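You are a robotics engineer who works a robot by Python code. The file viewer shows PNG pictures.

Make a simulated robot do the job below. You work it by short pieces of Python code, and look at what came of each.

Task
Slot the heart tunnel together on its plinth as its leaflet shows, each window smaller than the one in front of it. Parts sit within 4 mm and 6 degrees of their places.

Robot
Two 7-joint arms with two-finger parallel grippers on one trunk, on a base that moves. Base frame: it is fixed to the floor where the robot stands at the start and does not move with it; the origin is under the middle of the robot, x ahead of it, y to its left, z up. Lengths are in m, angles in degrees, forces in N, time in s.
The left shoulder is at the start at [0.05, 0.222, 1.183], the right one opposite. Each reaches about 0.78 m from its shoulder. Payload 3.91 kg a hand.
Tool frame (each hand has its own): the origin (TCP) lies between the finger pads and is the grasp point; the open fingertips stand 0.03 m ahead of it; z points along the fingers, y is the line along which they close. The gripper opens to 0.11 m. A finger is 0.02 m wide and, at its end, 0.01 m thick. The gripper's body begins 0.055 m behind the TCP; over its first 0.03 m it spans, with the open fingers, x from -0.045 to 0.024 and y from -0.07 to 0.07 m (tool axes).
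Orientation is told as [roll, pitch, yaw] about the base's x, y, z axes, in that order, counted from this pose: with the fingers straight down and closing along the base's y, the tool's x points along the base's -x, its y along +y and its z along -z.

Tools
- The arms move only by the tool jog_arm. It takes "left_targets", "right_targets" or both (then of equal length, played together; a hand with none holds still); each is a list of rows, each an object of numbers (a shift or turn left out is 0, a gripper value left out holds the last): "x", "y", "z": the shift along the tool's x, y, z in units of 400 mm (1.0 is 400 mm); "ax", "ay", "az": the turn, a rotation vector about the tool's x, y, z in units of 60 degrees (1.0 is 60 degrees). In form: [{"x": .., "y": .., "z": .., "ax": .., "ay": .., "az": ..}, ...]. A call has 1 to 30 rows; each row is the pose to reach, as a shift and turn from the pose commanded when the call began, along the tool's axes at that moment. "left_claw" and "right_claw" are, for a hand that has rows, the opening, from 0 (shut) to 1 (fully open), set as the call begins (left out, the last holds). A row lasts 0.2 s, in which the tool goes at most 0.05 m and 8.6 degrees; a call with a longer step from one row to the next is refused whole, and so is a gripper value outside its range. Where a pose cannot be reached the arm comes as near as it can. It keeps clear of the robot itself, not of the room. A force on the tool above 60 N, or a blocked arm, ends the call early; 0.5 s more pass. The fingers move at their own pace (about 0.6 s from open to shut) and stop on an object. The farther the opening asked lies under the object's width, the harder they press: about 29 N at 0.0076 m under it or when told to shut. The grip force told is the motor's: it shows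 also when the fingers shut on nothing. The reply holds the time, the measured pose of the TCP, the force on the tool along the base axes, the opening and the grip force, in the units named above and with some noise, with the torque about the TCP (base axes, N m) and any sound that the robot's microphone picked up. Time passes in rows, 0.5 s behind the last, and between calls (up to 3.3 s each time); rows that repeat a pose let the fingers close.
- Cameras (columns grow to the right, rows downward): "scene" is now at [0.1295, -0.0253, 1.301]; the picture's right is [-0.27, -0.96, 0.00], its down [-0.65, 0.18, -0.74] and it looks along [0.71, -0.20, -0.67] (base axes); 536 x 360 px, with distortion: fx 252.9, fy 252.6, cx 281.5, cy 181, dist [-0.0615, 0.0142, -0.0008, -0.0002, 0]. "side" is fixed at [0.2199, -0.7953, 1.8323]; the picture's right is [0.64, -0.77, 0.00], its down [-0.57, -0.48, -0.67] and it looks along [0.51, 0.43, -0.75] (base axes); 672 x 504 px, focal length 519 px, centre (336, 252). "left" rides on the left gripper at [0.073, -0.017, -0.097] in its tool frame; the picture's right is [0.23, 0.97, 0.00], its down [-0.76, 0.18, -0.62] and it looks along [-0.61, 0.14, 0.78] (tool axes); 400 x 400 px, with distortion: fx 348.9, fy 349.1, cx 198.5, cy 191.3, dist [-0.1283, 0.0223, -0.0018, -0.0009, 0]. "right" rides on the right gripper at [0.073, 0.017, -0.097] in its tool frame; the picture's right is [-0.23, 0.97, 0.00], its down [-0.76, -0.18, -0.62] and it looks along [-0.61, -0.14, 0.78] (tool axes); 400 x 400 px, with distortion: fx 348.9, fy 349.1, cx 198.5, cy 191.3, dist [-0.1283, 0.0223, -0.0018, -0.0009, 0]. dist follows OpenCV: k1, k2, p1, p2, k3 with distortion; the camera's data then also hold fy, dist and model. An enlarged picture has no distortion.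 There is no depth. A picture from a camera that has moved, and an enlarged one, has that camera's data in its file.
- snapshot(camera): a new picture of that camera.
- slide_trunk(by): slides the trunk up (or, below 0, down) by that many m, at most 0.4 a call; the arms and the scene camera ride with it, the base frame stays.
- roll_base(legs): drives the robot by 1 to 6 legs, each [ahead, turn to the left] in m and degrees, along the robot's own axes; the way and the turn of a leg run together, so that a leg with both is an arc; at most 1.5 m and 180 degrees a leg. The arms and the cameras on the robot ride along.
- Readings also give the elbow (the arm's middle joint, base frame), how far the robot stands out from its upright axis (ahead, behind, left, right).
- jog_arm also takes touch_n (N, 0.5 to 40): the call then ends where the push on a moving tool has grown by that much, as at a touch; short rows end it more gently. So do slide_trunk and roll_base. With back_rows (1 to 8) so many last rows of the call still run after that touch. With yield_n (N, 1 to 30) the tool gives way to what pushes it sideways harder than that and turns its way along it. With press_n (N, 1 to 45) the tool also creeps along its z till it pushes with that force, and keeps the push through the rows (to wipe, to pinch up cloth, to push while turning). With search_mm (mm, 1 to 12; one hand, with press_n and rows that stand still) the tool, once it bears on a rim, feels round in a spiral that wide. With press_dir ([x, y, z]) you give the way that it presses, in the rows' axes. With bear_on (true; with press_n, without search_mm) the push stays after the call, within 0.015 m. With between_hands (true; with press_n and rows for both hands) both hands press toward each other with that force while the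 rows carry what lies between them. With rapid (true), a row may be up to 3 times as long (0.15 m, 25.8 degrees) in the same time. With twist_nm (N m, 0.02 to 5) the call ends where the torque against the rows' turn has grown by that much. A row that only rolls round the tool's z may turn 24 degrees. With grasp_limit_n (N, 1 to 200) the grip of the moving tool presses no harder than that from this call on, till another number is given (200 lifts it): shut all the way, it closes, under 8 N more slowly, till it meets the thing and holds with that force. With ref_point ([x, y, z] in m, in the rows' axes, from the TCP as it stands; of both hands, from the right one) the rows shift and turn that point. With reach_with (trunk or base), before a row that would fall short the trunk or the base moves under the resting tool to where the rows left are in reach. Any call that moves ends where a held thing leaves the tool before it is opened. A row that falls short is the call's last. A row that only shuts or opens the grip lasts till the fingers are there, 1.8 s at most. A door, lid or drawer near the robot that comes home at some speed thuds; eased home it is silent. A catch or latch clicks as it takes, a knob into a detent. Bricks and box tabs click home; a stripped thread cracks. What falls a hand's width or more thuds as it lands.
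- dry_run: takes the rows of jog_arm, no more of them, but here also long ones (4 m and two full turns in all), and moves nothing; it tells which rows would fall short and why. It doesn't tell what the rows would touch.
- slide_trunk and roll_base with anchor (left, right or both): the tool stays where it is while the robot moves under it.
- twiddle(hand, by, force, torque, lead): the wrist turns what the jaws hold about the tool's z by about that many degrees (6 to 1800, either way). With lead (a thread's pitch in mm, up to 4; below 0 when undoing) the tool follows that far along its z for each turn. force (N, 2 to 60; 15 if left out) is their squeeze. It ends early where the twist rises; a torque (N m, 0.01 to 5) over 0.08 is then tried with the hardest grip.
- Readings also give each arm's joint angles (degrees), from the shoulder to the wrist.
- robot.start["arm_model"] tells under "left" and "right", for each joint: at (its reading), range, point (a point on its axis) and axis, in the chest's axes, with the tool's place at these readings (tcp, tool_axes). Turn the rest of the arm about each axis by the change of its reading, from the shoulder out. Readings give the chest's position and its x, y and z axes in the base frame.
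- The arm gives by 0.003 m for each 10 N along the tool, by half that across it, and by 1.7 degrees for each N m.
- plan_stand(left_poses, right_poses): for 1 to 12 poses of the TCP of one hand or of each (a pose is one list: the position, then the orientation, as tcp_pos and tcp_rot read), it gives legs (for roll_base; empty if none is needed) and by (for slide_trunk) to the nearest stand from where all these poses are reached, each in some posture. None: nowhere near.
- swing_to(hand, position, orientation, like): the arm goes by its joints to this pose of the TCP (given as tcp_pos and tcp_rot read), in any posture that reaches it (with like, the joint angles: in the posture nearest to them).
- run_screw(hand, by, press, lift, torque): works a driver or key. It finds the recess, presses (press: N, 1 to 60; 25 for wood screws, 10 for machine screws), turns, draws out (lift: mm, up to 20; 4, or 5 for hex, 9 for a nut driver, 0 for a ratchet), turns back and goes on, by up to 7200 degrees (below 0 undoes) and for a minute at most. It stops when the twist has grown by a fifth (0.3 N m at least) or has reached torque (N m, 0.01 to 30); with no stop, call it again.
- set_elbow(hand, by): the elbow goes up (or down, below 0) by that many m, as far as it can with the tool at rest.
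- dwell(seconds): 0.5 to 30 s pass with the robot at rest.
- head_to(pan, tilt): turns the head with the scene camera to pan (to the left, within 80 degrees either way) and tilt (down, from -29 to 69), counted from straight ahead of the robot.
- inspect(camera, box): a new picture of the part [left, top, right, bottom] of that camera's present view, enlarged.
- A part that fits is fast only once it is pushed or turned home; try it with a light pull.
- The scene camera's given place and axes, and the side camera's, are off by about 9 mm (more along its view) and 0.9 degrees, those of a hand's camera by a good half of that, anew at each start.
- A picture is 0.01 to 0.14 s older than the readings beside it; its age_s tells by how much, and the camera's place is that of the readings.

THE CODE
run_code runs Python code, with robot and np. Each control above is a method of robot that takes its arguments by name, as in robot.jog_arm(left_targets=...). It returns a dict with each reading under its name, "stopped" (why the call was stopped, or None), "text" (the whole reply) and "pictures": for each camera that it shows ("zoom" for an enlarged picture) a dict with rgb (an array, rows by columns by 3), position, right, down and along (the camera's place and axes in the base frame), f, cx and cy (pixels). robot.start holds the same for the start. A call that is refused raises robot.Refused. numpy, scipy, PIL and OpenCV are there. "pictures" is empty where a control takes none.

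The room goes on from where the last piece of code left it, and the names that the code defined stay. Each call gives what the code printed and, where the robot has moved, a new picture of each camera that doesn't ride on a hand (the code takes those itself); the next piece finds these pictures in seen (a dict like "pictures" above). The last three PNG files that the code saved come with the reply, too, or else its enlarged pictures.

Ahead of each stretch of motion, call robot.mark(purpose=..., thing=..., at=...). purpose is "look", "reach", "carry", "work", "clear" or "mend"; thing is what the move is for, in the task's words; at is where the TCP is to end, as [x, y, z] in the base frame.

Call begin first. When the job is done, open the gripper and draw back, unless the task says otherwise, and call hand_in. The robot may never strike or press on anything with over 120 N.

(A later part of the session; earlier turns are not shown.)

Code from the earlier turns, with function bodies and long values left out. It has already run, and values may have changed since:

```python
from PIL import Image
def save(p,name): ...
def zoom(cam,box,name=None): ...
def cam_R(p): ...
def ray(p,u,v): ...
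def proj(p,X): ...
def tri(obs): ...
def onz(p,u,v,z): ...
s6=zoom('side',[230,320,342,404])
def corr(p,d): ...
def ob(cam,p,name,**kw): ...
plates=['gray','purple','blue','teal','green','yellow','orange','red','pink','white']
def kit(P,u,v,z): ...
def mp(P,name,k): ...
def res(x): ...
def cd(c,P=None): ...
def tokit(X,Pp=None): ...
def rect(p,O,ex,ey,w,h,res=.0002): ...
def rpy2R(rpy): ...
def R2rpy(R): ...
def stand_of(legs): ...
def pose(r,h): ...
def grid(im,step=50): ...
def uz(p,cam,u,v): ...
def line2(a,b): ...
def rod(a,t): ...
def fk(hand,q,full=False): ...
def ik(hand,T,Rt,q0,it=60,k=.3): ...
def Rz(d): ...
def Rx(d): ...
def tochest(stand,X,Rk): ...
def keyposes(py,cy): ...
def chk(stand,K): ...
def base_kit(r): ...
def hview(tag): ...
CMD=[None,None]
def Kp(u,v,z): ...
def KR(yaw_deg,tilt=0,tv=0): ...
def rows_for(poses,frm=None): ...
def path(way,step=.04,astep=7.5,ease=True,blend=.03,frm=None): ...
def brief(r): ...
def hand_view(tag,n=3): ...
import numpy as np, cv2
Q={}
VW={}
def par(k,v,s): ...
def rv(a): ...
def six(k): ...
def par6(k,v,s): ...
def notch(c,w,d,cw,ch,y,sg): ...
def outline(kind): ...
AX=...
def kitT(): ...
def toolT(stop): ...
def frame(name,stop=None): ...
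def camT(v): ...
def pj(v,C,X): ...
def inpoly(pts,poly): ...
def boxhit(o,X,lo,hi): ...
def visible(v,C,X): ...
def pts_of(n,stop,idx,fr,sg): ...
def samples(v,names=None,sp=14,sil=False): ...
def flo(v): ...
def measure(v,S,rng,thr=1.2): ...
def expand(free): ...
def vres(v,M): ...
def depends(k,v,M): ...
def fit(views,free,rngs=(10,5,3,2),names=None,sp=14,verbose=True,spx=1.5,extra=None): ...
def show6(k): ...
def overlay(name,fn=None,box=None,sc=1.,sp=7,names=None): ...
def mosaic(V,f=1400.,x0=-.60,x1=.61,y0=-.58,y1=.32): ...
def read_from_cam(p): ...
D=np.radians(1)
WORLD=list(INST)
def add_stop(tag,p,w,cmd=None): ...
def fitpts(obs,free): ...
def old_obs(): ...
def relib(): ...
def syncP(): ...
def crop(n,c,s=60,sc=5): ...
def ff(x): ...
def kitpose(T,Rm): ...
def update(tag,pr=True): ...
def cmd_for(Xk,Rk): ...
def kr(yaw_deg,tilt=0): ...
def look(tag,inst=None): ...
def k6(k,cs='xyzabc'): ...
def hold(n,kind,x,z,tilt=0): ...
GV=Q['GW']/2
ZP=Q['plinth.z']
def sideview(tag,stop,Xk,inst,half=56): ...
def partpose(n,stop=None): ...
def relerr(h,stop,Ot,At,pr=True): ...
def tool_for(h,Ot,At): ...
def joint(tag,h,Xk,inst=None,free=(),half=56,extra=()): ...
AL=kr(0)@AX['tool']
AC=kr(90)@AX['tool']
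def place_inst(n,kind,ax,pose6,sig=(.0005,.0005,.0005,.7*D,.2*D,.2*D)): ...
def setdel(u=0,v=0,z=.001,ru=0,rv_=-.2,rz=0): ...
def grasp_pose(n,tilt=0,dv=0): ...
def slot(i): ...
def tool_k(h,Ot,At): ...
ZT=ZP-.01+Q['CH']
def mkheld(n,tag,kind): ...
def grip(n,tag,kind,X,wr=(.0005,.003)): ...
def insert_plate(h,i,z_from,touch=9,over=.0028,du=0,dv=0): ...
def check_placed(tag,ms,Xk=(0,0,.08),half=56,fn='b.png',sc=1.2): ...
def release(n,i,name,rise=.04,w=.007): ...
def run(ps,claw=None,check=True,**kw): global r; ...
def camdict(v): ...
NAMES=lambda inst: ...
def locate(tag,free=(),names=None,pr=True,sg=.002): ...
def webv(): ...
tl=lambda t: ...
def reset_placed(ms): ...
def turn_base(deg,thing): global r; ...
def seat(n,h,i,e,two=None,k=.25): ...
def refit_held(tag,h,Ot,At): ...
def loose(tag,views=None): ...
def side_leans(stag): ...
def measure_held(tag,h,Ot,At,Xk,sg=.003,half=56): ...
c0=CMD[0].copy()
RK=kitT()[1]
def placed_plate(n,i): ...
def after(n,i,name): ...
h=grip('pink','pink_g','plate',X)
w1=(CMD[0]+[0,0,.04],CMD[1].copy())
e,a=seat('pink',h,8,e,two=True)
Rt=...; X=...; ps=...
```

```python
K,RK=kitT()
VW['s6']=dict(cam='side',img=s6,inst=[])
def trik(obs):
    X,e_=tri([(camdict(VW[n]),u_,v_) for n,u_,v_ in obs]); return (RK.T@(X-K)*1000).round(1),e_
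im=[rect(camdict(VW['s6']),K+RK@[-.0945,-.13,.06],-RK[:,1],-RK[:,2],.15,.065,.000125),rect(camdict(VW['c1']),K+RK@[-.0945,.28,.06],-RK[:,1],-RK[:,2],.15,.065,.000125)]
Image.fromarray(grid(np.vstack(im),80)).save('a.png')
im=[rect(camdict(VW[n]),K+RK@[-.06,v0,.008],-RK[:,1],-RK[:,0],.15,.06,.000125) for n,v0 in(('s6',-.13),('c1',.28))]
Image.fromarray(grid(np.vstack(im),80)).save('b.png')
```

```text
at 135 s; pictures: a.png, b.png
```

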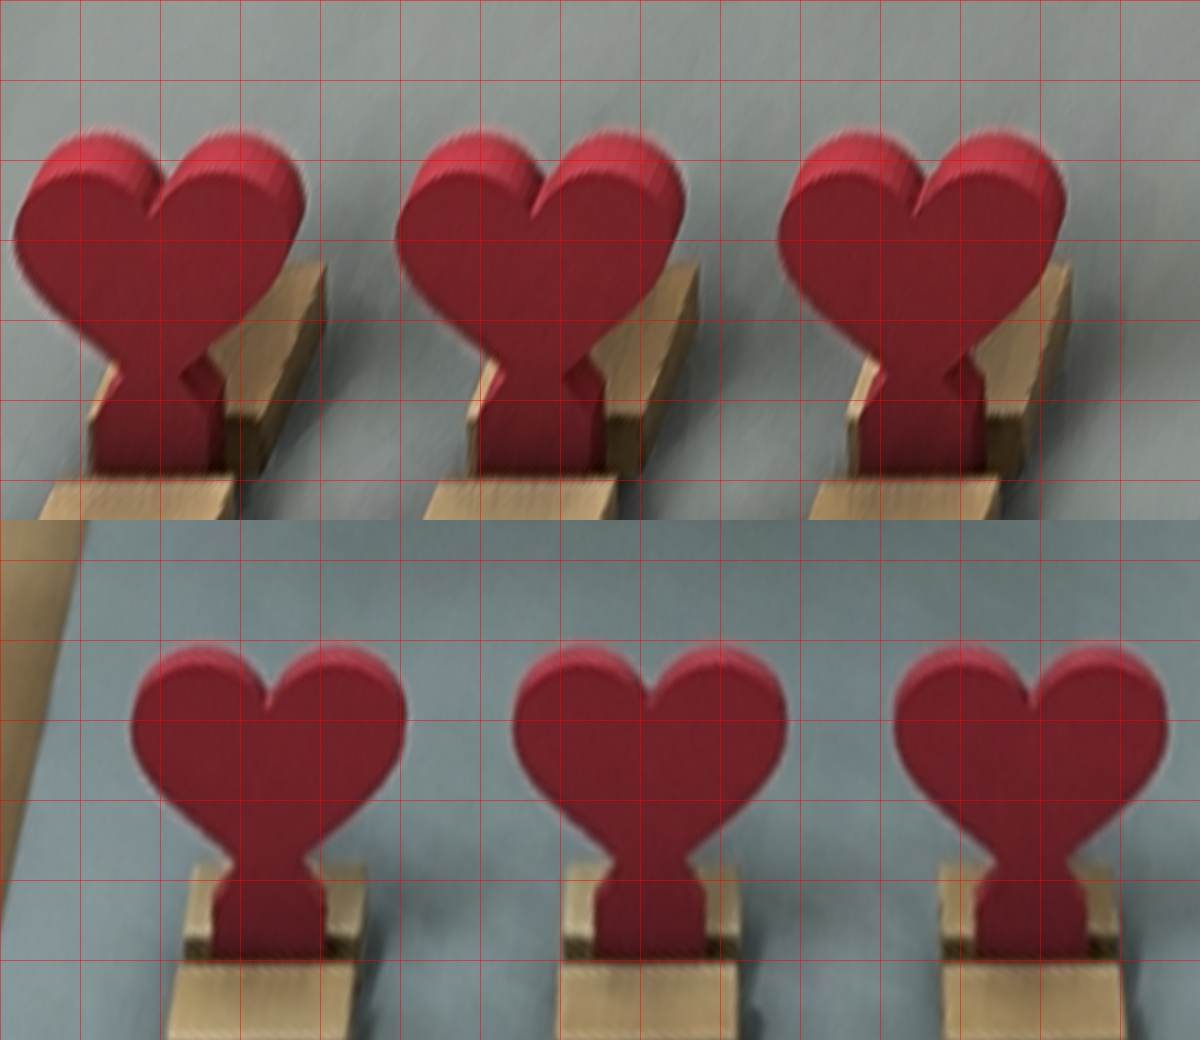

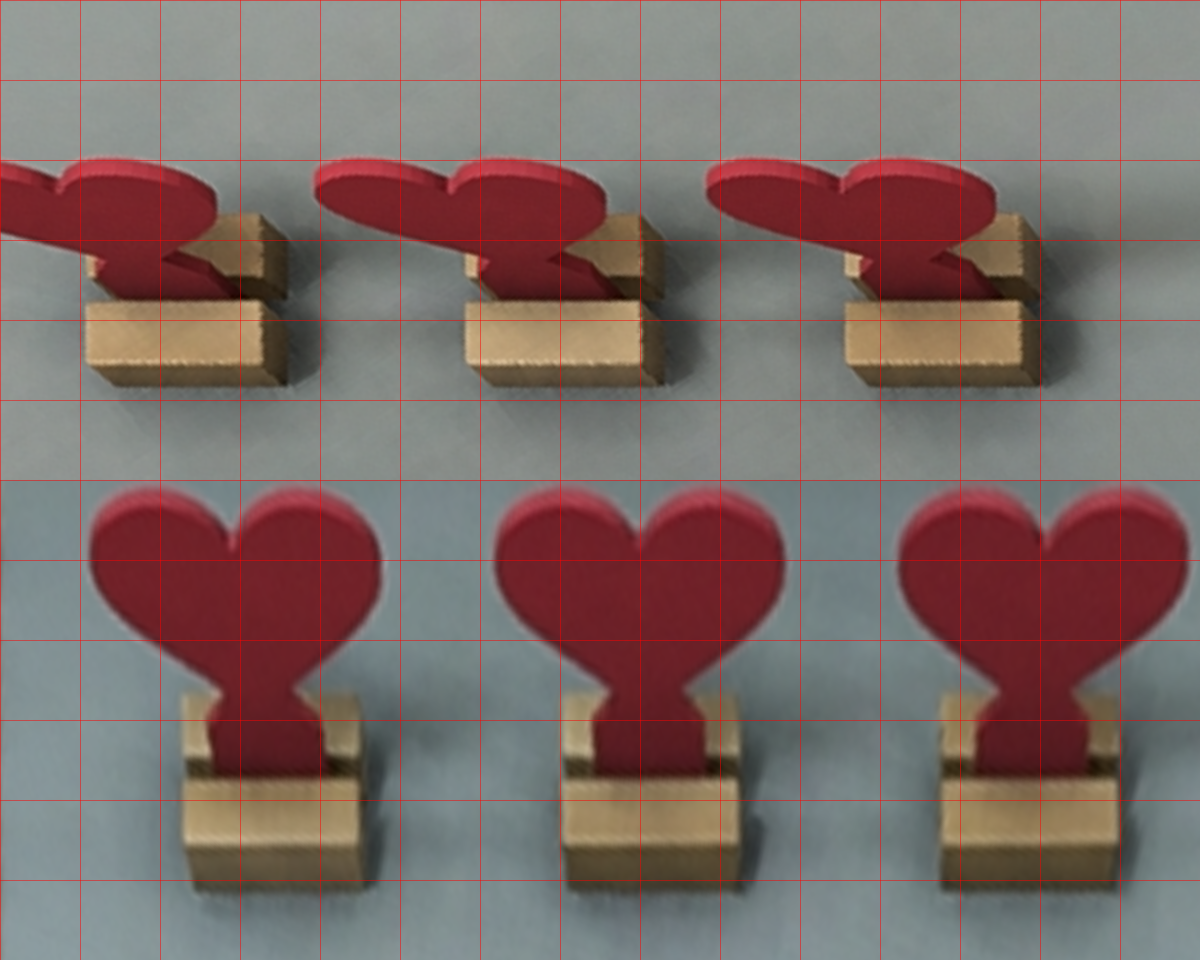

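```python
X,Rt=grasp_pose('white'); X[0]+=.0002; setdel(.0,-.001,.001,0,-.15,.1)
robot.mark(purpose='reach',thing='white plate',at=list(cmd_for(X,Rt)[0]))
run(path([cmd_for((-.02,-.09,.188),Rt),cmd_for(X+[0,0,.056],Rt),cmd_for(X,Rt)],step=.035,blend=.03),claw=.026)
look('white_g'); sideview('white_gs','white_g',(.062,-.207,.06),WORLD); locate('white_g',['white'],sg=.003)
fit(['white_g','white_gs'],['ewhite_g','white'],rngs=(3,2),names=['white'],sp=8); update('white_g'); overlay('white_g','c.png',sc=.4)
h=grip('white','white_g','plate',X)
robot.mark(purpose='carry',thing='white plate',at=list(tool_for(h,(slot(9),0,ZP),AC)[0]))
w1=(CMD[0]+[0,0,.04],CMD[1].copy()); setdel(-.0015,-.0005,.0015,0.1,-.1,.2)
ps=path([w1,tool_for(h,(-.045,-.185,.077),AC),tool_for(h,(slot(9)-.001,-.15,.077),AC),tool_for(h,(slot(9),0,.074),AC),tool_for(h,(slot(9),0,ZT+.004),AC)],step=.028,blend=.02)
print(len(ps)); run(ps)
e,a=measure_held('white_p',h,(slot(9),0,ZT),AC,(slot(9),0,.09)); overlay('white_p','a.png',sc=.5); overlay('white_ps','b.png',sc=1.2)
```

```text
t=136.9 stop=None kit=[ 0.0651 -0.2038  0.9465] err(mm,uvz)=[2.8 2.3 0.3] rot=[0.1  0.05 0.42] F=[ 0.5 -0.3  0. ] M=[-0.   -0.02 -0.01] w=0.0264 g=0.1 q=[69.1, 36.4, -68.0, 80.9, -107.9, 96.2, -11.2] chest=[0.1644, -0.2533, 1.1944]
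   | left joints allow a turn about the tool's z of: [160.0, -190.0]
white_g: n=234 med=0.14
score 0.88
ewhite_g  [ 0.91 -1.83 -0.4 ] [0.01 0.01 0.15]  sd [0.28 0.32 0.46] [0.11 0.08 0.06]
white     [  61.82 -207.07    0.  ] [0.   1.92 0.05]  sd [0.19 0.26 0.  ] [0.   0.11 0.07]
white_g true tool (kit, mm) [  66.13 -205.26  122.49] [ 0.08 -0.09 90.24]  true-cmd [3.76 0.82 2.16] [ 0.09 -0.07  0.34]
white_g: n=230 med=0.16; white_gs: n=104 med=0.17
white_g true tool (kit, mm) [  66.01 -205.35  122.27] [ 0.01 -0.08 90.26]  true-cmd [3.63 0.73 1.94] [ 0.08 -0.14  0.36]
t=137.7 stop=None kit=[ 0.0614 -0.204   0.9457] err(mm,uvz)=[ 2.1  2.1 -0.5] rot=[0.1  0.05 0.42] F=[-0.   0.4  0.2] M=[ 0.02 -0.01  0.  ] w=0.0013 g=29.1 q=[68.9, 36.3, -68.1, 81.6, -108.0, 96.2, -10.5] chest=[0.1644, -0.2533, 1.1944]
   | left joints allow a turn about the tool's z of: [160.0, -190.0]
held at [  2.   -0.  122.3] 0.08
15
t=141.1 stop=None kit=[-0.0796  0.0025  0.9988] err(mm,uvz)=[0.3 0.2 1.7] rot=[-0.08  0.2   0.32] F=[-0.4 -0.8 -0.3] M=[-0.01 -0.03 -0.02] w=0.0013 g=29.1 q=[66.0, 83.3, -66.9, 140.6, -92.2, 91.5, 4.8] chest=[0.1644, -0.2534, 1.1946]
   | left joints allow a turn about the tool's z of: [170.0, -160.0]
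white_p: n=936 med=0.17; white_ps: n=584 med=0.24
white@h   [  0.59   0.26 121.06] [-0.01  0.07 -0.21]  sd [0.25 0.04 0.21] [0.02 0.13 0.04]
white_p true tool (kit, mm) [-81.18   1.78 173.54] [ 0.17 -0.07 89.79]  true-cmd [-1.29 -0.54  2.33] [0.09 0.07 0.19]
score 0.93 comb leans [1.15 1.96] web v -0.57
part minus target (u,v,z mm) [-0.2   1.34  6.04] rot (u,v,z deg) [-0.08  0.19  0.  ]
at 141 s; pictures: scene, side, c.png, a.png, b.png
```

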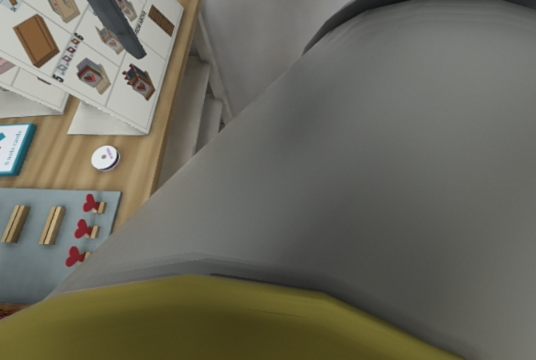

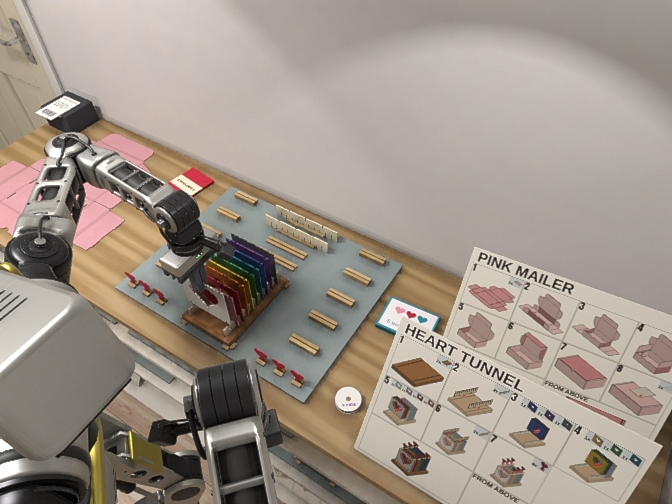

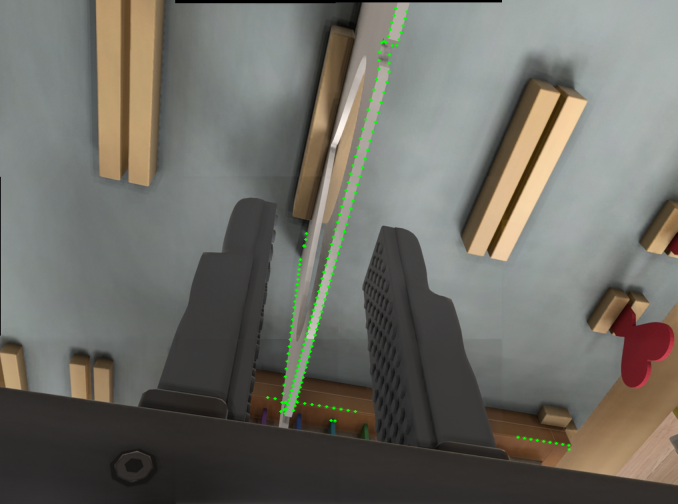

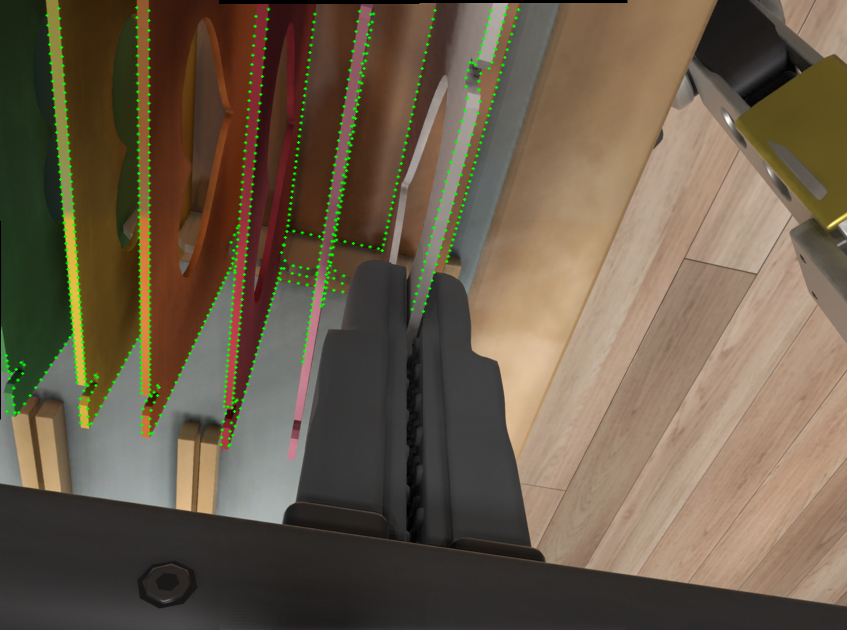

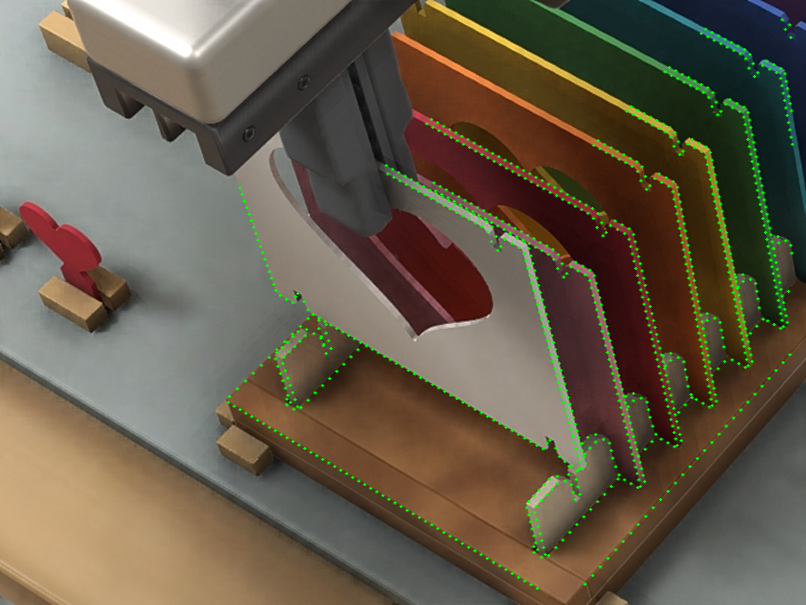

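```python
e,a=seat('white',h,9,e,two=True)
if e[2]<.0015: after('white',9,'white plate')
```

```text
t=142.6 stop=None kit=[-0.0799  0.0028  0.9766] err(mm,uvz)=[0.3 1.9 0. ] rot=[-0.06 -0.21  0.32] F=[-0.2  0.7 -0.1] M=[ 0.01 -0.01 -0.04] w=0.0013 g=29.0 q=[63.0, 82.8, -69.2, 140.6, -97.0, 88.7, 5.5] chest=[0.1644, -0.2534, 1.1946]
   | left joints allow a turn about the tool's z of: [170.0, -160.0]
white_m: n=878 med=0.18; white_ms: n=506 med=0.24
white@h   [  0.95   0.26 121.14] [-0.    0.21 -0.24]  sd [0.25 0.04 0.22] [0.02 0.15 0.04]
white_m true tool (kit, mm) [-81.83   1.28 152.83] [-0.3  -0.07 89.74]  true-cmd [-1.69  0.43  2.1 ] [ 0.01 -0.21  0.14]
score 0.9 comb leans [-0.58  1.96] web v -0.24
part minus target (u,v,z mm) [  0.16   0.48 -14.76] rot (u,v,z deg) [-0.22 -0.3  -0.02]
t=143.8 stop=None kit=[-0.0794  0.001   0.9653] err(mm,uvz)=[0.2 1.  2.5] rot=[ 0.02 -0.11  0.2 ] F=[-0.   3.5  9.8] M=[-0.19  0.04 -0.03] w=0.0013 g=29.4 q=[61.4, 81.9, -70.2, 139.5, -98.8, 87.7, 5.2] chest=[0.1623, -0.2551, 1.1949]
   | left joints allow a turn about the tool's z of: [170.0, -160.0]
white_i: n=754 med=0.18; white_is: n=481 med=0.25
white@h   [  0.8    0.56 121.42] [-0.15  0.17 -0.19]  sd [0.26 0.04 0.25] [0.03 0.15 0.04]
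white_i true tool (kit, mm) [-80.94   0.1  141.49] [ 0.05 -0.36 89.7 ]  true-cmd [-1.35  0.17  4.52] [ 0.08 -0.16  0.09]
score 0.93 comb leans [-0.8   1.96] web v -0.21
part minus target (u,v,z mm) [ 0.02  0.06 -0.05] rot (u,v,z deg) [ 0.1   0.2  -0.11]
t=145.0 stop=None kit=[-0.0786  0.0005  1.0047] err(mm,uvz)=[1.  0.5 1.9] rot=[-0.08 -0.11  0.2 ] F=[ 0.4  0.  -0.1] M=[ 0.01 -0.01  0.01] w=0.0062 g=0.0 q=[66.0, 82.2, -65.3, 140.2, -91.2, 93.1, 5.3] chest=[0.1641, -0.2547, 1.1958]
   | left joints allow a turn about the tool's z of: [170.0, -160.0]
white_r: n=1007 med=0.22
score 0.91
ewhite_r  [0.05 0.53 1.46] [ 0.12 -0.03 -0.09]  sd [0.26 0.26 0.23] [0.07 0.1  0.02]
white_r true tool (kit, mm) [-79.84  -0.11 178.6 ] [ 0.02 -0.33 89.74]  true-cmd [-0.25 -0.04  1.63] [ 0.05 -0.19  0.12]
white_rc: n=808 med=0.20; white_r: n=1128 med=0.17
white_r true tool (kit, mm) [-80.26  -1.19 180.04] [ 0.01 -0.3  89.73]  true-cmd [-0.67 -1.12  3.07] [ 0.02 -0.2   0.11]
red@p     [-45.23  -0.3   20.04] [ 0.   -0.13 -0.03]  sd [0.05 0.2  0.3 ] [0.15 0.05 0.03]
pink@p    [-63.84  -0.28  20.53] [ 0.14  1.57 -0.05]  sd [0.05 0.21 0.31] [0.16 0.05 0.05]
white@p   [-82.01  -0.27  20.69] [ 0.1  -0.03 -0.06]  sd [0.05 0.2  0.21] [0.14 0.05 0.04]
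leans [ 0.5 -0.2 -0.1 -0.3 -0.  -0.  -0.1 -0.1  1.6 -0. ]
at 145 s; pictures: scene, side, b.png, a.png
```

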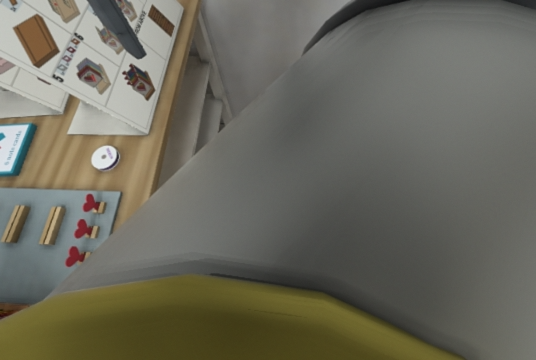

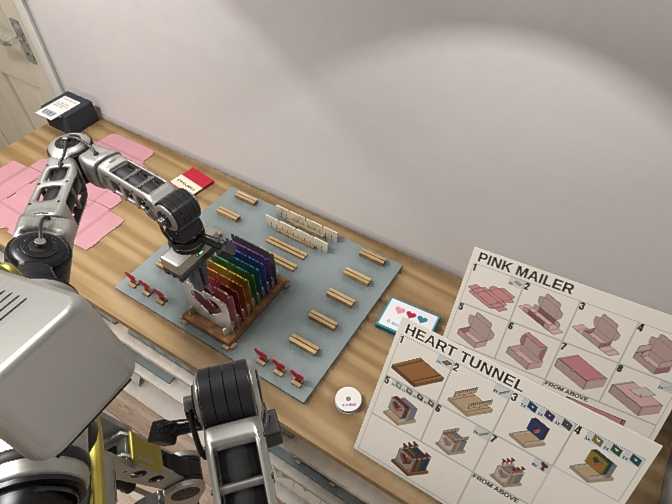

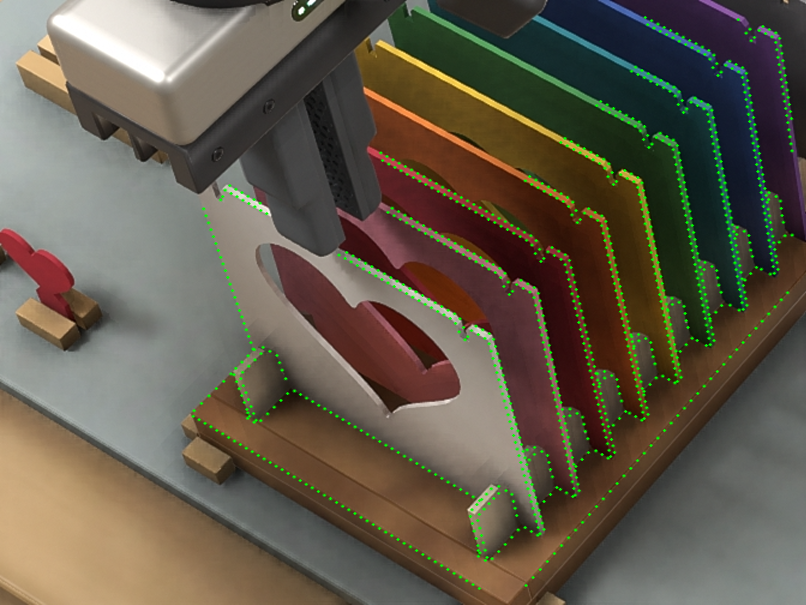

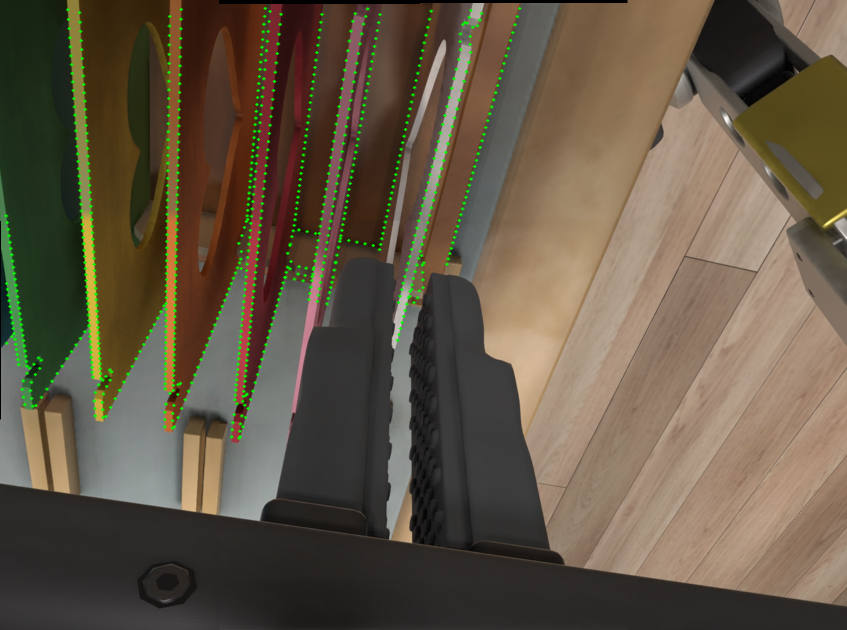

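```python
UD=.0078
X=np.array([Q['U1.x'],0,Q['CH']-UD+.03]); Rt=kr(90); setdel(.001,.0,.002,0,-.15,.15)
robot.mark(purpose='reach',thing='top comb',at=list(cmd_for(X,Rt)[0]))
run(path([cmd_for((-.04,0,.19),Rt),cmd_for((.15,0,.185),Rt),cmd_for(X+[0,0,.06],Rt),cmd_for(X,Rt)],step=.035,blend=.03),claw=.022)
look('U1_g'); locate('U1_g',['U1'],sg=.003); overlay('U1_g','a.png',sc=.5); print(X)
sideview('st','U1_g',(0,0,.08),WORLD,76); side_leans('st'); pp=[k+'@p' for k in plates]
fit(['st'],[m+'.b' for m in pp]+[m+'.y' for m in pp],rngs=(3,2),names=pp,sp=8); print(np.degrees([Q[m+'.b'] for m in pp]).round(2),[round(Q[m+'.y']*1000,1) for m in pp]); overlay('st','b.png',sc=1.5)
```

```text
t=148.2 stop=None kit=[ 0.2475 -0.0006  0.8823] err(mm,uvz)=[ 0.7 -0.6 -0.1] rot=[ 0.2  -0.05 -0.03] F=[-0.1  0.   0.2] M=[-0.   -0.02 -0.01] w=0.0224 g=0.1 q=[68.7, 46.1, -70.0, 39.0, -102.6, 81.7, -60.6] chest=[0.1631, -0.2548, 1.1935]
   | left joints allow a turn about the tool's z of: [110.0, -230.0]
U1_g: n=546 med=0.14
score 0.9
eU1_g     [ 2.82  0.81 -1.47] [-0.05 -0.05  0.02]  sd [0.08 0.1  0.21] [0.12 0.08 0.03]
U1        [247.7   -0.22   0.  ] [0.   0.04 0.  ]  sd [0.07 0.14 0.  ] [0.   0.14 0.05]
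U1_g true tool (kit, mm) [249.76   0.36  56.46] [ 0.17 -0.19 89.75]  true-cmd [ 2.97  0.36 -0.07] [ 0.19  0.02 -0.1 ]
[0.2478 0.     0.0585]
st: n=926 med=0.19
[-0.19 -0.24 -0.35 -0.16 -0.19 -0.13 -0.17 -0.1   1.55 -0.04] [-0.2, -0.1, -0.1, -0.1, -0.3, -0.3, -0.2, -0.2, -0.2, -0.2]
at 148 s; pictures: scene, side, a.png, b.png
```

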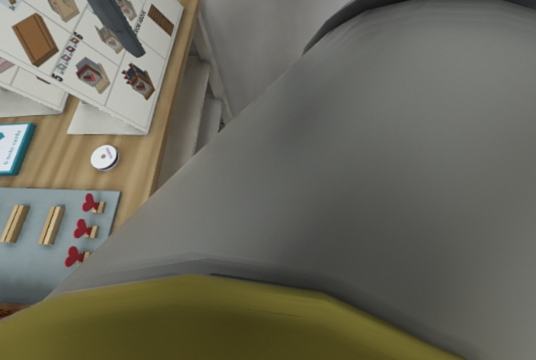

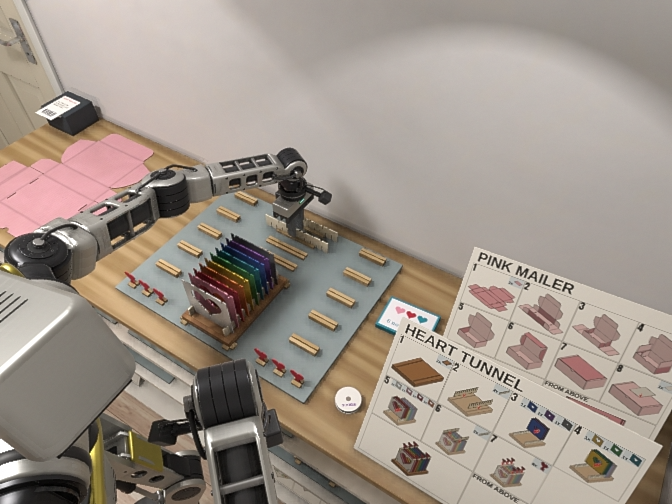

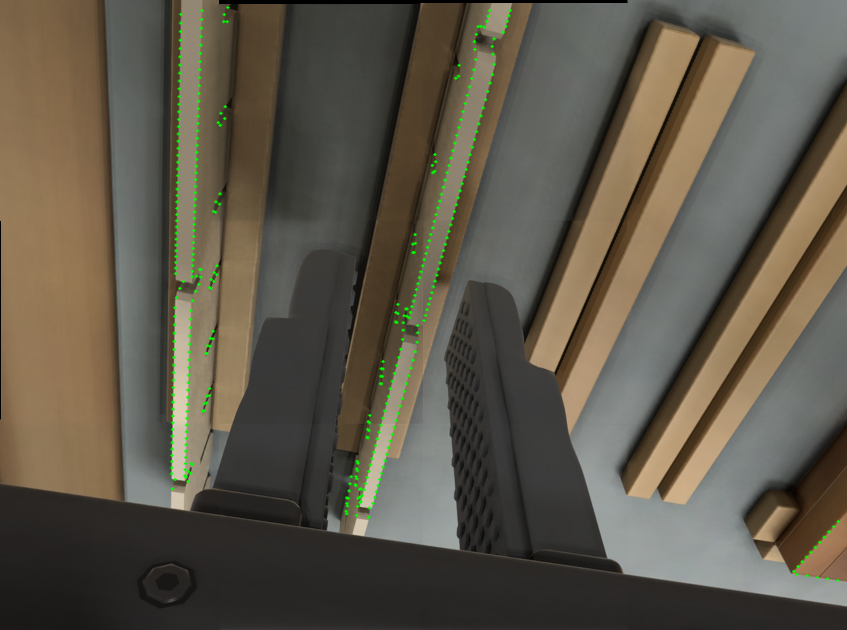

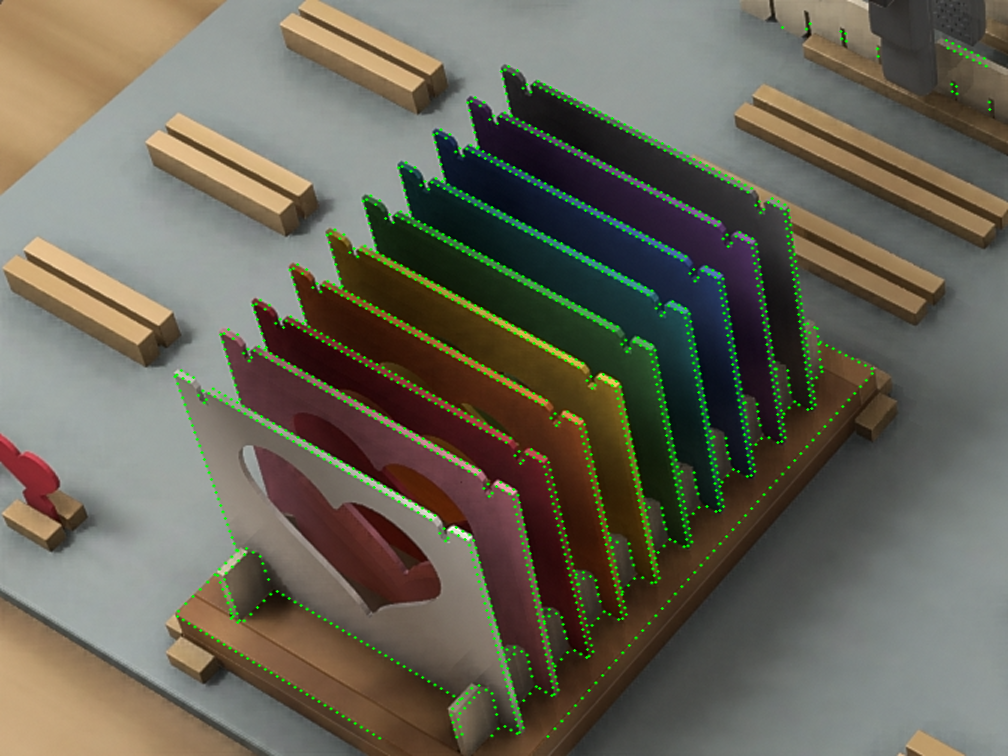

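```python
RK=kitT()[1]
run([(CMD[0]+RK@np.array([-.0015,0,.002]),CMD[1].copy())])
look('U1_g2'); locate('U1_g2',['U1'],sg=.002)
T,_=kitpose(*toolT('U1_g2')); print('depth',(Q['CH']-(T[2]-.03))*1000); assert .0062<Q['CH']-(T[2]-.03)<.0092
h=grip('U1','U1_g2','combU',X,wr=(.001,.004))
ZU=ZP+.0002+Q['H']-Q['nd']-Q['sd']; ZS=ZP+.0002+Q['H']; print(ZU,ZS)
robot.mark(purpose='carry',thing='top comb',at=list(tool_for(h,(0,GV,ZU),AL)[0]))
w1=(CMD[0]+[0,0,.04],CMD[1].copy()); setdel(-.001,.001,.002,0,-.1,.15)
At=lambda y:kr(y)@AX['tool']
ps=path([w1,tool_for(h,(.225,.01,.15),At(65)),tool_for(h,(.05,.045,.157),At(5)),tool_for(h,(0,GV,.157),AL),tool_for(h,(0,GV,ZS+.005),AL)],step=.028,blend=.02)
print(len(ps)); run(ps)
e,a=measure_held('U1_p',h,(0,GV,ZS),AL,(0,GV-.02,.13),half=64); overlay('U1_p','a.png',sc=.6); overlay('U1_ps','b.png',sc=1.5)
print(np.degrees([Q[m+'.b'] for m in pp]).round(2),[round(Q[m+'.y']*1000,1) for m in pp])
```

```text
t=148.8 stop=None kit=[0.2459 0.0019 0.8841] err(mm,uvz)=[ 0.6  1.9 -0.3] rot=[ 0.2  -0.05 -0.03] F=[-1.  -0.4 -0.4] M=[-0.   -0.02 -0.04] w=0.0224 g=0.1 q=[68.5, 47.0, -69.9, 40.7, -102.6, 81.8, -59.9] chest=[0.1631, -0.2548, 1.1935]
   | left joints allow a turn about the tool's z of: [110.0, -230.0]
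U1_g2: n=548 med=0.13
score 0.9
eU1_g2    [ 3.64  0.86 -0.08] [-0.05 -0.04 -0.  ]  sd [0.08 0.11 0.2 ] [0.12 0.08 0.03]
U1        [247.68  -0.22   0.  ] [ 0.    0.07 -0.  ]  sd [0.08 0.16 0.  ] [0.   0.14 0.04]
U1_g2 true tool (kit, mm) [248.17   2.04  58.13] [ 0.11 -0.18 89.77]  true-cmd [ 2.88  2.04 -0.4 ] [ 0.18 -0.04 -0.08]
depth 8.202217697241977
t=149.7 stop=None kit=[0.246  0.0014 0.8838] err(mm,uvz)=[ 1.   1.4 -0.6] rot=[0.2  0.05 0.37] F=[-0.  -0.2  0. ] M=[ 0.02 -0.01  0.  ] w=0.0023 g=28.8 q=[68.6, 46.8, -69.9, 40.5, -102.6, 81.9, -59.4] chest=[0.1631, -0.2547, 1.1935]
   | left joints allow a turn about the tool's z of: [110.0, -230.0]
held at [ 2.4 -0.1 58.1] 0.18
0.10550730567935135 0.13164447627963988
18
t=153.7 stop=None kit=[0.0024 0.052  1.0196] err(mm,uvz)=[-0.9  1.8  1. ] rot=[-0.1   0.08  0.27] F=[-0.6 -0.3 -0.2] M=[0.04 0.   0.01] w=0.0023 g=29.1 q=[70.2, 91.9, -67.2, 125.9, -87.6, 92.0, -107.7] chest=[0.1631, -0.2547, 1.1935]
   | left joints allow a turn about the tool's z of: [60.0, -280.0]
U1_p: n=971 med=0.20; U1_ps: n=970 med=0.20
U1@h      [ 2.68  0.18 57.66] [ 0.03  0.08 -0.17]  sd [0.13 0.04 0.28] [0.05 0.17 0.05]
U1_p true tool (kit, mm) [  1.08  53.07 194.48] [-0.09 -0.08 -0.26]  true-cmd [-2.18  2.87  1.71] [-0.09 -0.01  0.09]
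score 0.92 comb leans [-0.45  1.96] web v -0.28
part minus target (u,v,z mm) [-1.52  1.75  5.17] rot (u,v,z deg) [-0.11  0.18 -0.09]
[-0.19 -0.28 -0.37 -0.19 -0.21 -0.15 -0.15 -0.07  1.69  0.  ] [-0.3, -0.2, -0.1, -0.2, -0.3, -0.2, -0.2, -0.1, -0.2, -0.2]
at 154 s; pictures: scene, side, a.png, b.png
```

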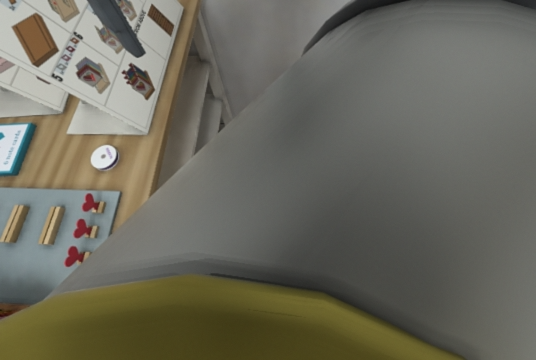

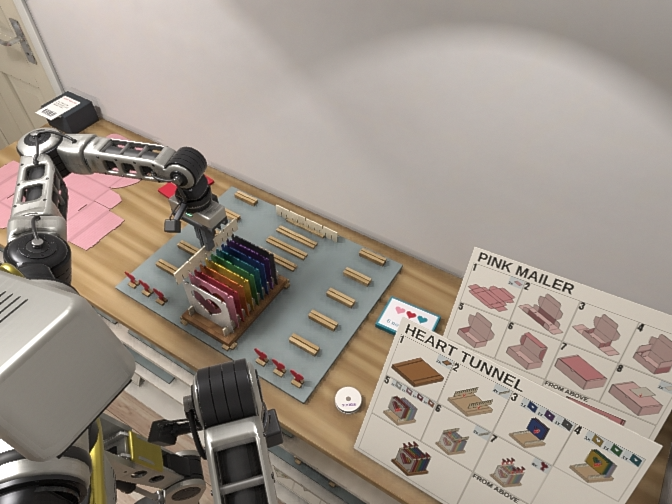

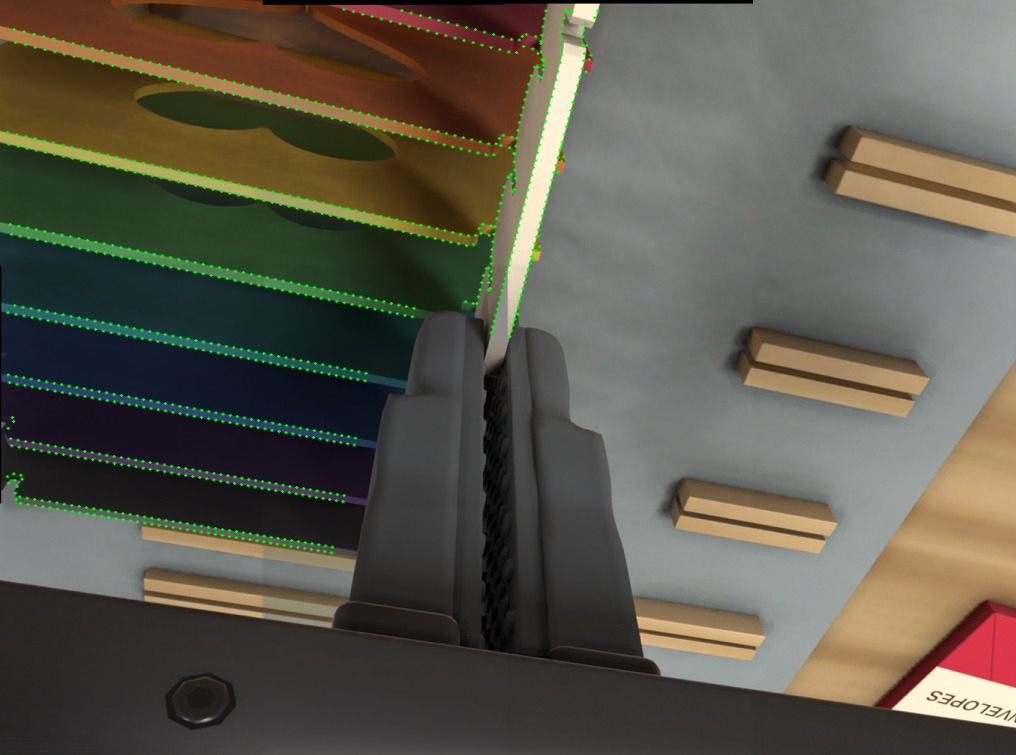

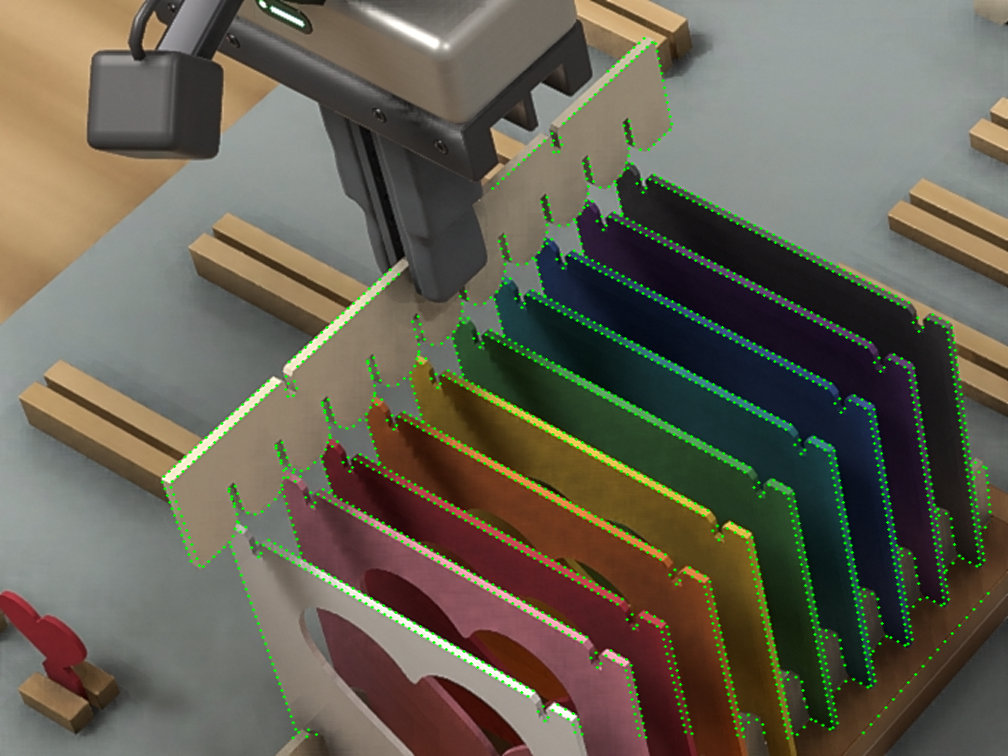

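```python
def tops():
    return np.array([Q[m+'.x']+Q[m+'.b']*.105-(4.5-i)*Q['p'] for i,m in enumerate(pp)]),float(np.mean([Q[m+'.y'] for m in pp]))
tu,tv=tops(); print((tu*1000).round(1),tv); ut=(tu.max()+tu.min())/2*.8; vt=GV+tv
k=.2
run([tool_for(h,(ut+k*(e[0]-ut),vt+k*(e[1]-tv),ZS+z),AL) for z in(.003,.001)])
e,a=measure_held('U1_q',h,(0,GV,ZS),AL,(0,GV-.02,.13),half=64)
tu,tv=tops(); print((tu*1000).round(1),tv)
if abs(e[0]-ut)<.002 and abs(e[1]-tv)<.002:
    k=.3; run([tool_for(h,(ut+k*(e[0]-ut),vt+k*(e[1]-tv),ZS+z),AL) for z in(-.001,-.005,-.009,-.012,-.015)],touch_n=5)
    e,a=measure_held('U1_m',h,(0,GV,ZU),AL,(0,GV-.02,.13),half=64); tu,tv=tops(); print((tu*1000).round(1),tv)
    overlay('U1_m','a.png',sc=.6); overlay('U1_ms','b.png',sc=1.5)
```

```text
[-0.1  0.   0.1  0.2  0.   0.1  0.   0.1  2.9 -0.1] -0.0001903961266332987
t=154.6 stop=None kit=[0.0054 0.0498 1.0146] err(mm,uvz)=[0.2 1.2 0.2] rot=[-0.02 -0.15  0.18] F=[-0.4 -0.8  0.4] M=[-0.02 -0.01  0.  ] w=0.0023 g=28.8 q=[69.7, 91.3, -67.5, 125.7, -88.7, 91.4, -107.4] chest=[0.163, -0.2547, 1.1935]
   | left joints allow a turn about the tool's z of: [60.0, -280.0]
U1_q: n=974 med=0.18; U1_qs: n=947 med=0.19
U1@h      [ 2.66  0.19 57.74] [ 0.03  0.05 -0.19]  sd [0.12 0.04 0.24] [0.05 0.16 0.05]
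U1_q true tool (kit, mm) [  3.13  50.43 190.18] [-0.04 -0.5  -0.28]  true-cmd [-2.05  1.9   1.57] [-0.16 -0.25 -0.02]
score 0.92 comb leans [-0.45  1.96] web v -0.28
part minus target (u,v,z mm) [ 0.98 -0.83  0.78] rot (u,v,z deg) [-0.07 -0.27 -0.09]
[-0.1  0.   0.1  0.2  0.1  0.1  0.   0.1  2.9 -0.1] -0.00019458378930509702
t=155.9 stop=None kit=[0.0062 0.0507 0.9978] err(mm,uvz)=[ 0.7  1.7 -0.9] rot=[-0.29  0.08  0.19] F=[-0.4 -0.1 -0.5] M=[-0.01 -0.01  0.01] w=0.0023 g=28.9 q=[67.7, 91.3, -69.1, 125.2, -90.2, 88.7, -107.8] chest=[0.1631, -0.2547, 1.1935]
   | left joints allow a turn about the tool's z of: [60.0, -280.0]
U1_m: n=876 med=0.19; U1_ms: n=860 med=0.21
U1@h      [ 2.55  0.2  57.74] [ 0.01  0.02 -0.2 ]  sd [0.15 0.05 0.28] [0.06 0.21 0.06]
U1_m true tool (kit, mm) [  3.87  51.11 173.85] [-0.02  0.07 -0.25]  true-cmd [-1.69  2.2   1.03] [-0.21  0.05 -0.08]
score 0.91 comb leans [-0.45  1.96] web v -0.28
part minus target (u,v,z mm) [ 1.25 -0.13 10.61] rot (u,v,z deg) [-0.04  0.27 -0.06]
[1.  1.1 1.1 1.3 1.1 1.2 1.3 1.3 1.3 0.9] -0.00020064771799167125
at 156 s; pictures: scene, side, a.png, b.png
```

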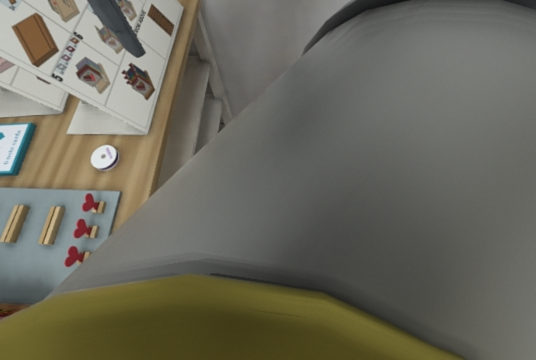

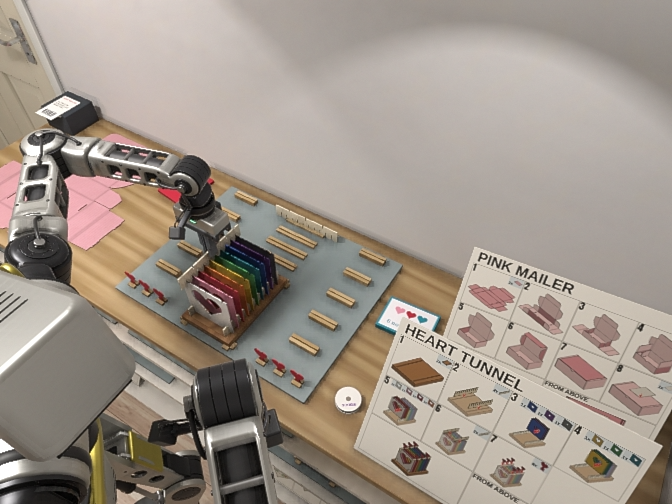

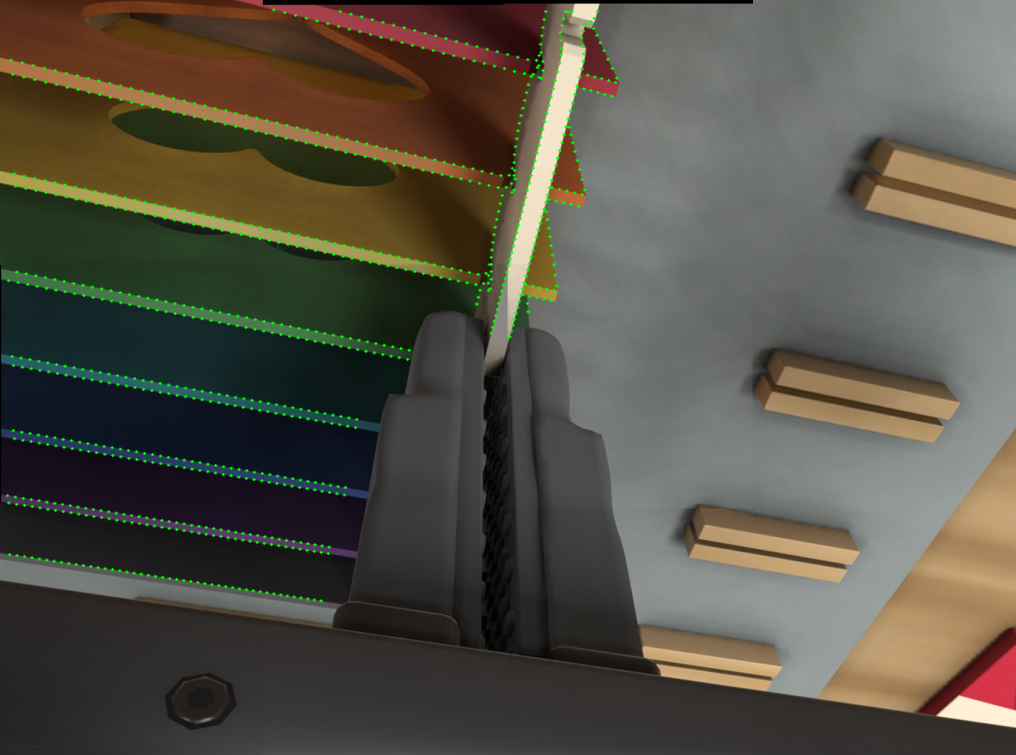

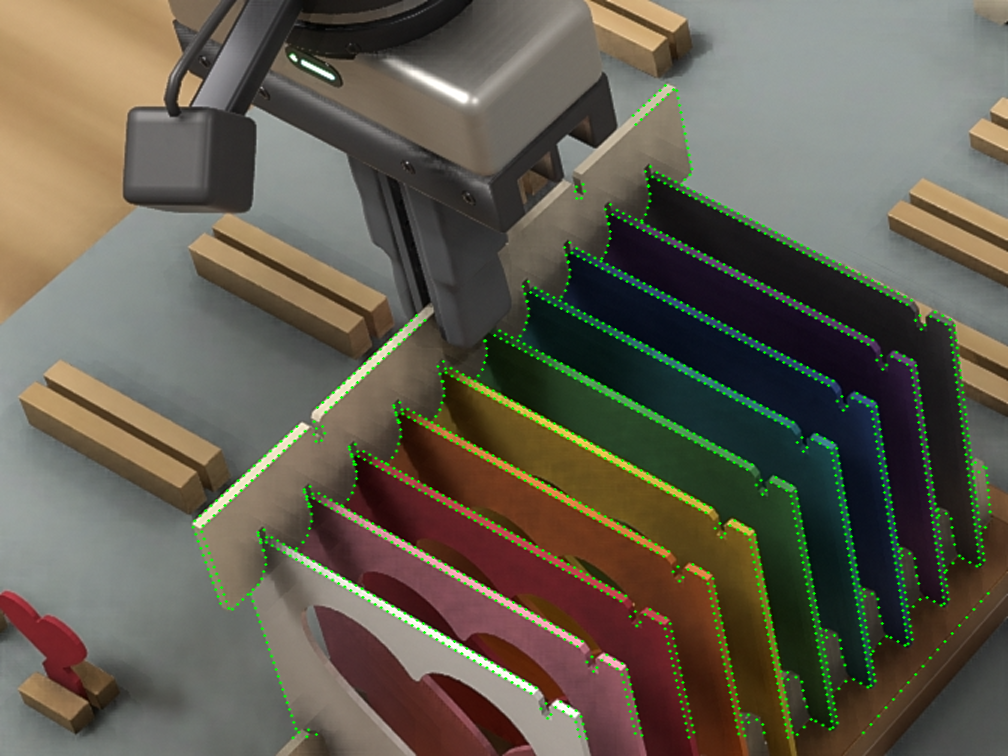

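```python
run([tool_for(h,(.0004,GV+tv,ZU+z),AL) for z in(.008,.005,.002,0,-.0022)],touch_n=11)
e,a=measure_held('U1_i',h,(0,GV,ZU),AL,(0,GV-.02,.12),half=64); tu,tv=tops(); print((tu*1000).round(1),tv)
overlay('U1_i','a.png',sc=.5); overlay('U1_is','b.png',sc=1.5)
```

```text
t=157.2 stop=None kit=[0.0051 0.0491 0.9892] err(mm,uvz)=[0.7 0.3 3.3] rot=[-0.23 -0.15  0.03] F=[-0.   1.1  5.9] M=[ 0.06 -0.01 -0.03] w=0.0023 g=29.4 q=[66.4, 91.3, -69.9, 125.8, -92.1, 86.7, -107.2] chest=[0.1626, -0.2548, 1.1936]
   | left joints allow a turn about the tool's z of: [60.0, -280.0]
U1_i: n=786 med=0.22; U1_is: n=846 med=0.28
U1@h      [ 2.53  0.23 57.99] [-0.01  0.12 -0.16]  sd [0.16 0.05 0.29] [0.06 0.21 0.06]
U1_i true tool (kit, mm) [  2.44  50.34 163.96] [ 0.02 -0.63 -0.22]  true-cmd [-1.99  1.53  3.95] [-0.21 -0.38 -0.1 ]
score 0.93 comb leans [-0.45  1.96] web v -0.28
part minus target (u,v,z mm) [ 0.55 -0.82  0.44] rot (u,v,z deg) [ 0.03 -0.34 -0.05]
[-0.   0.2  0.2  0.4  0.2  0.2  0.4  0.3  0.2  0.4] -0.0004828833726573407
at 157 s; pictures: scene, side, a.png, b.png
```

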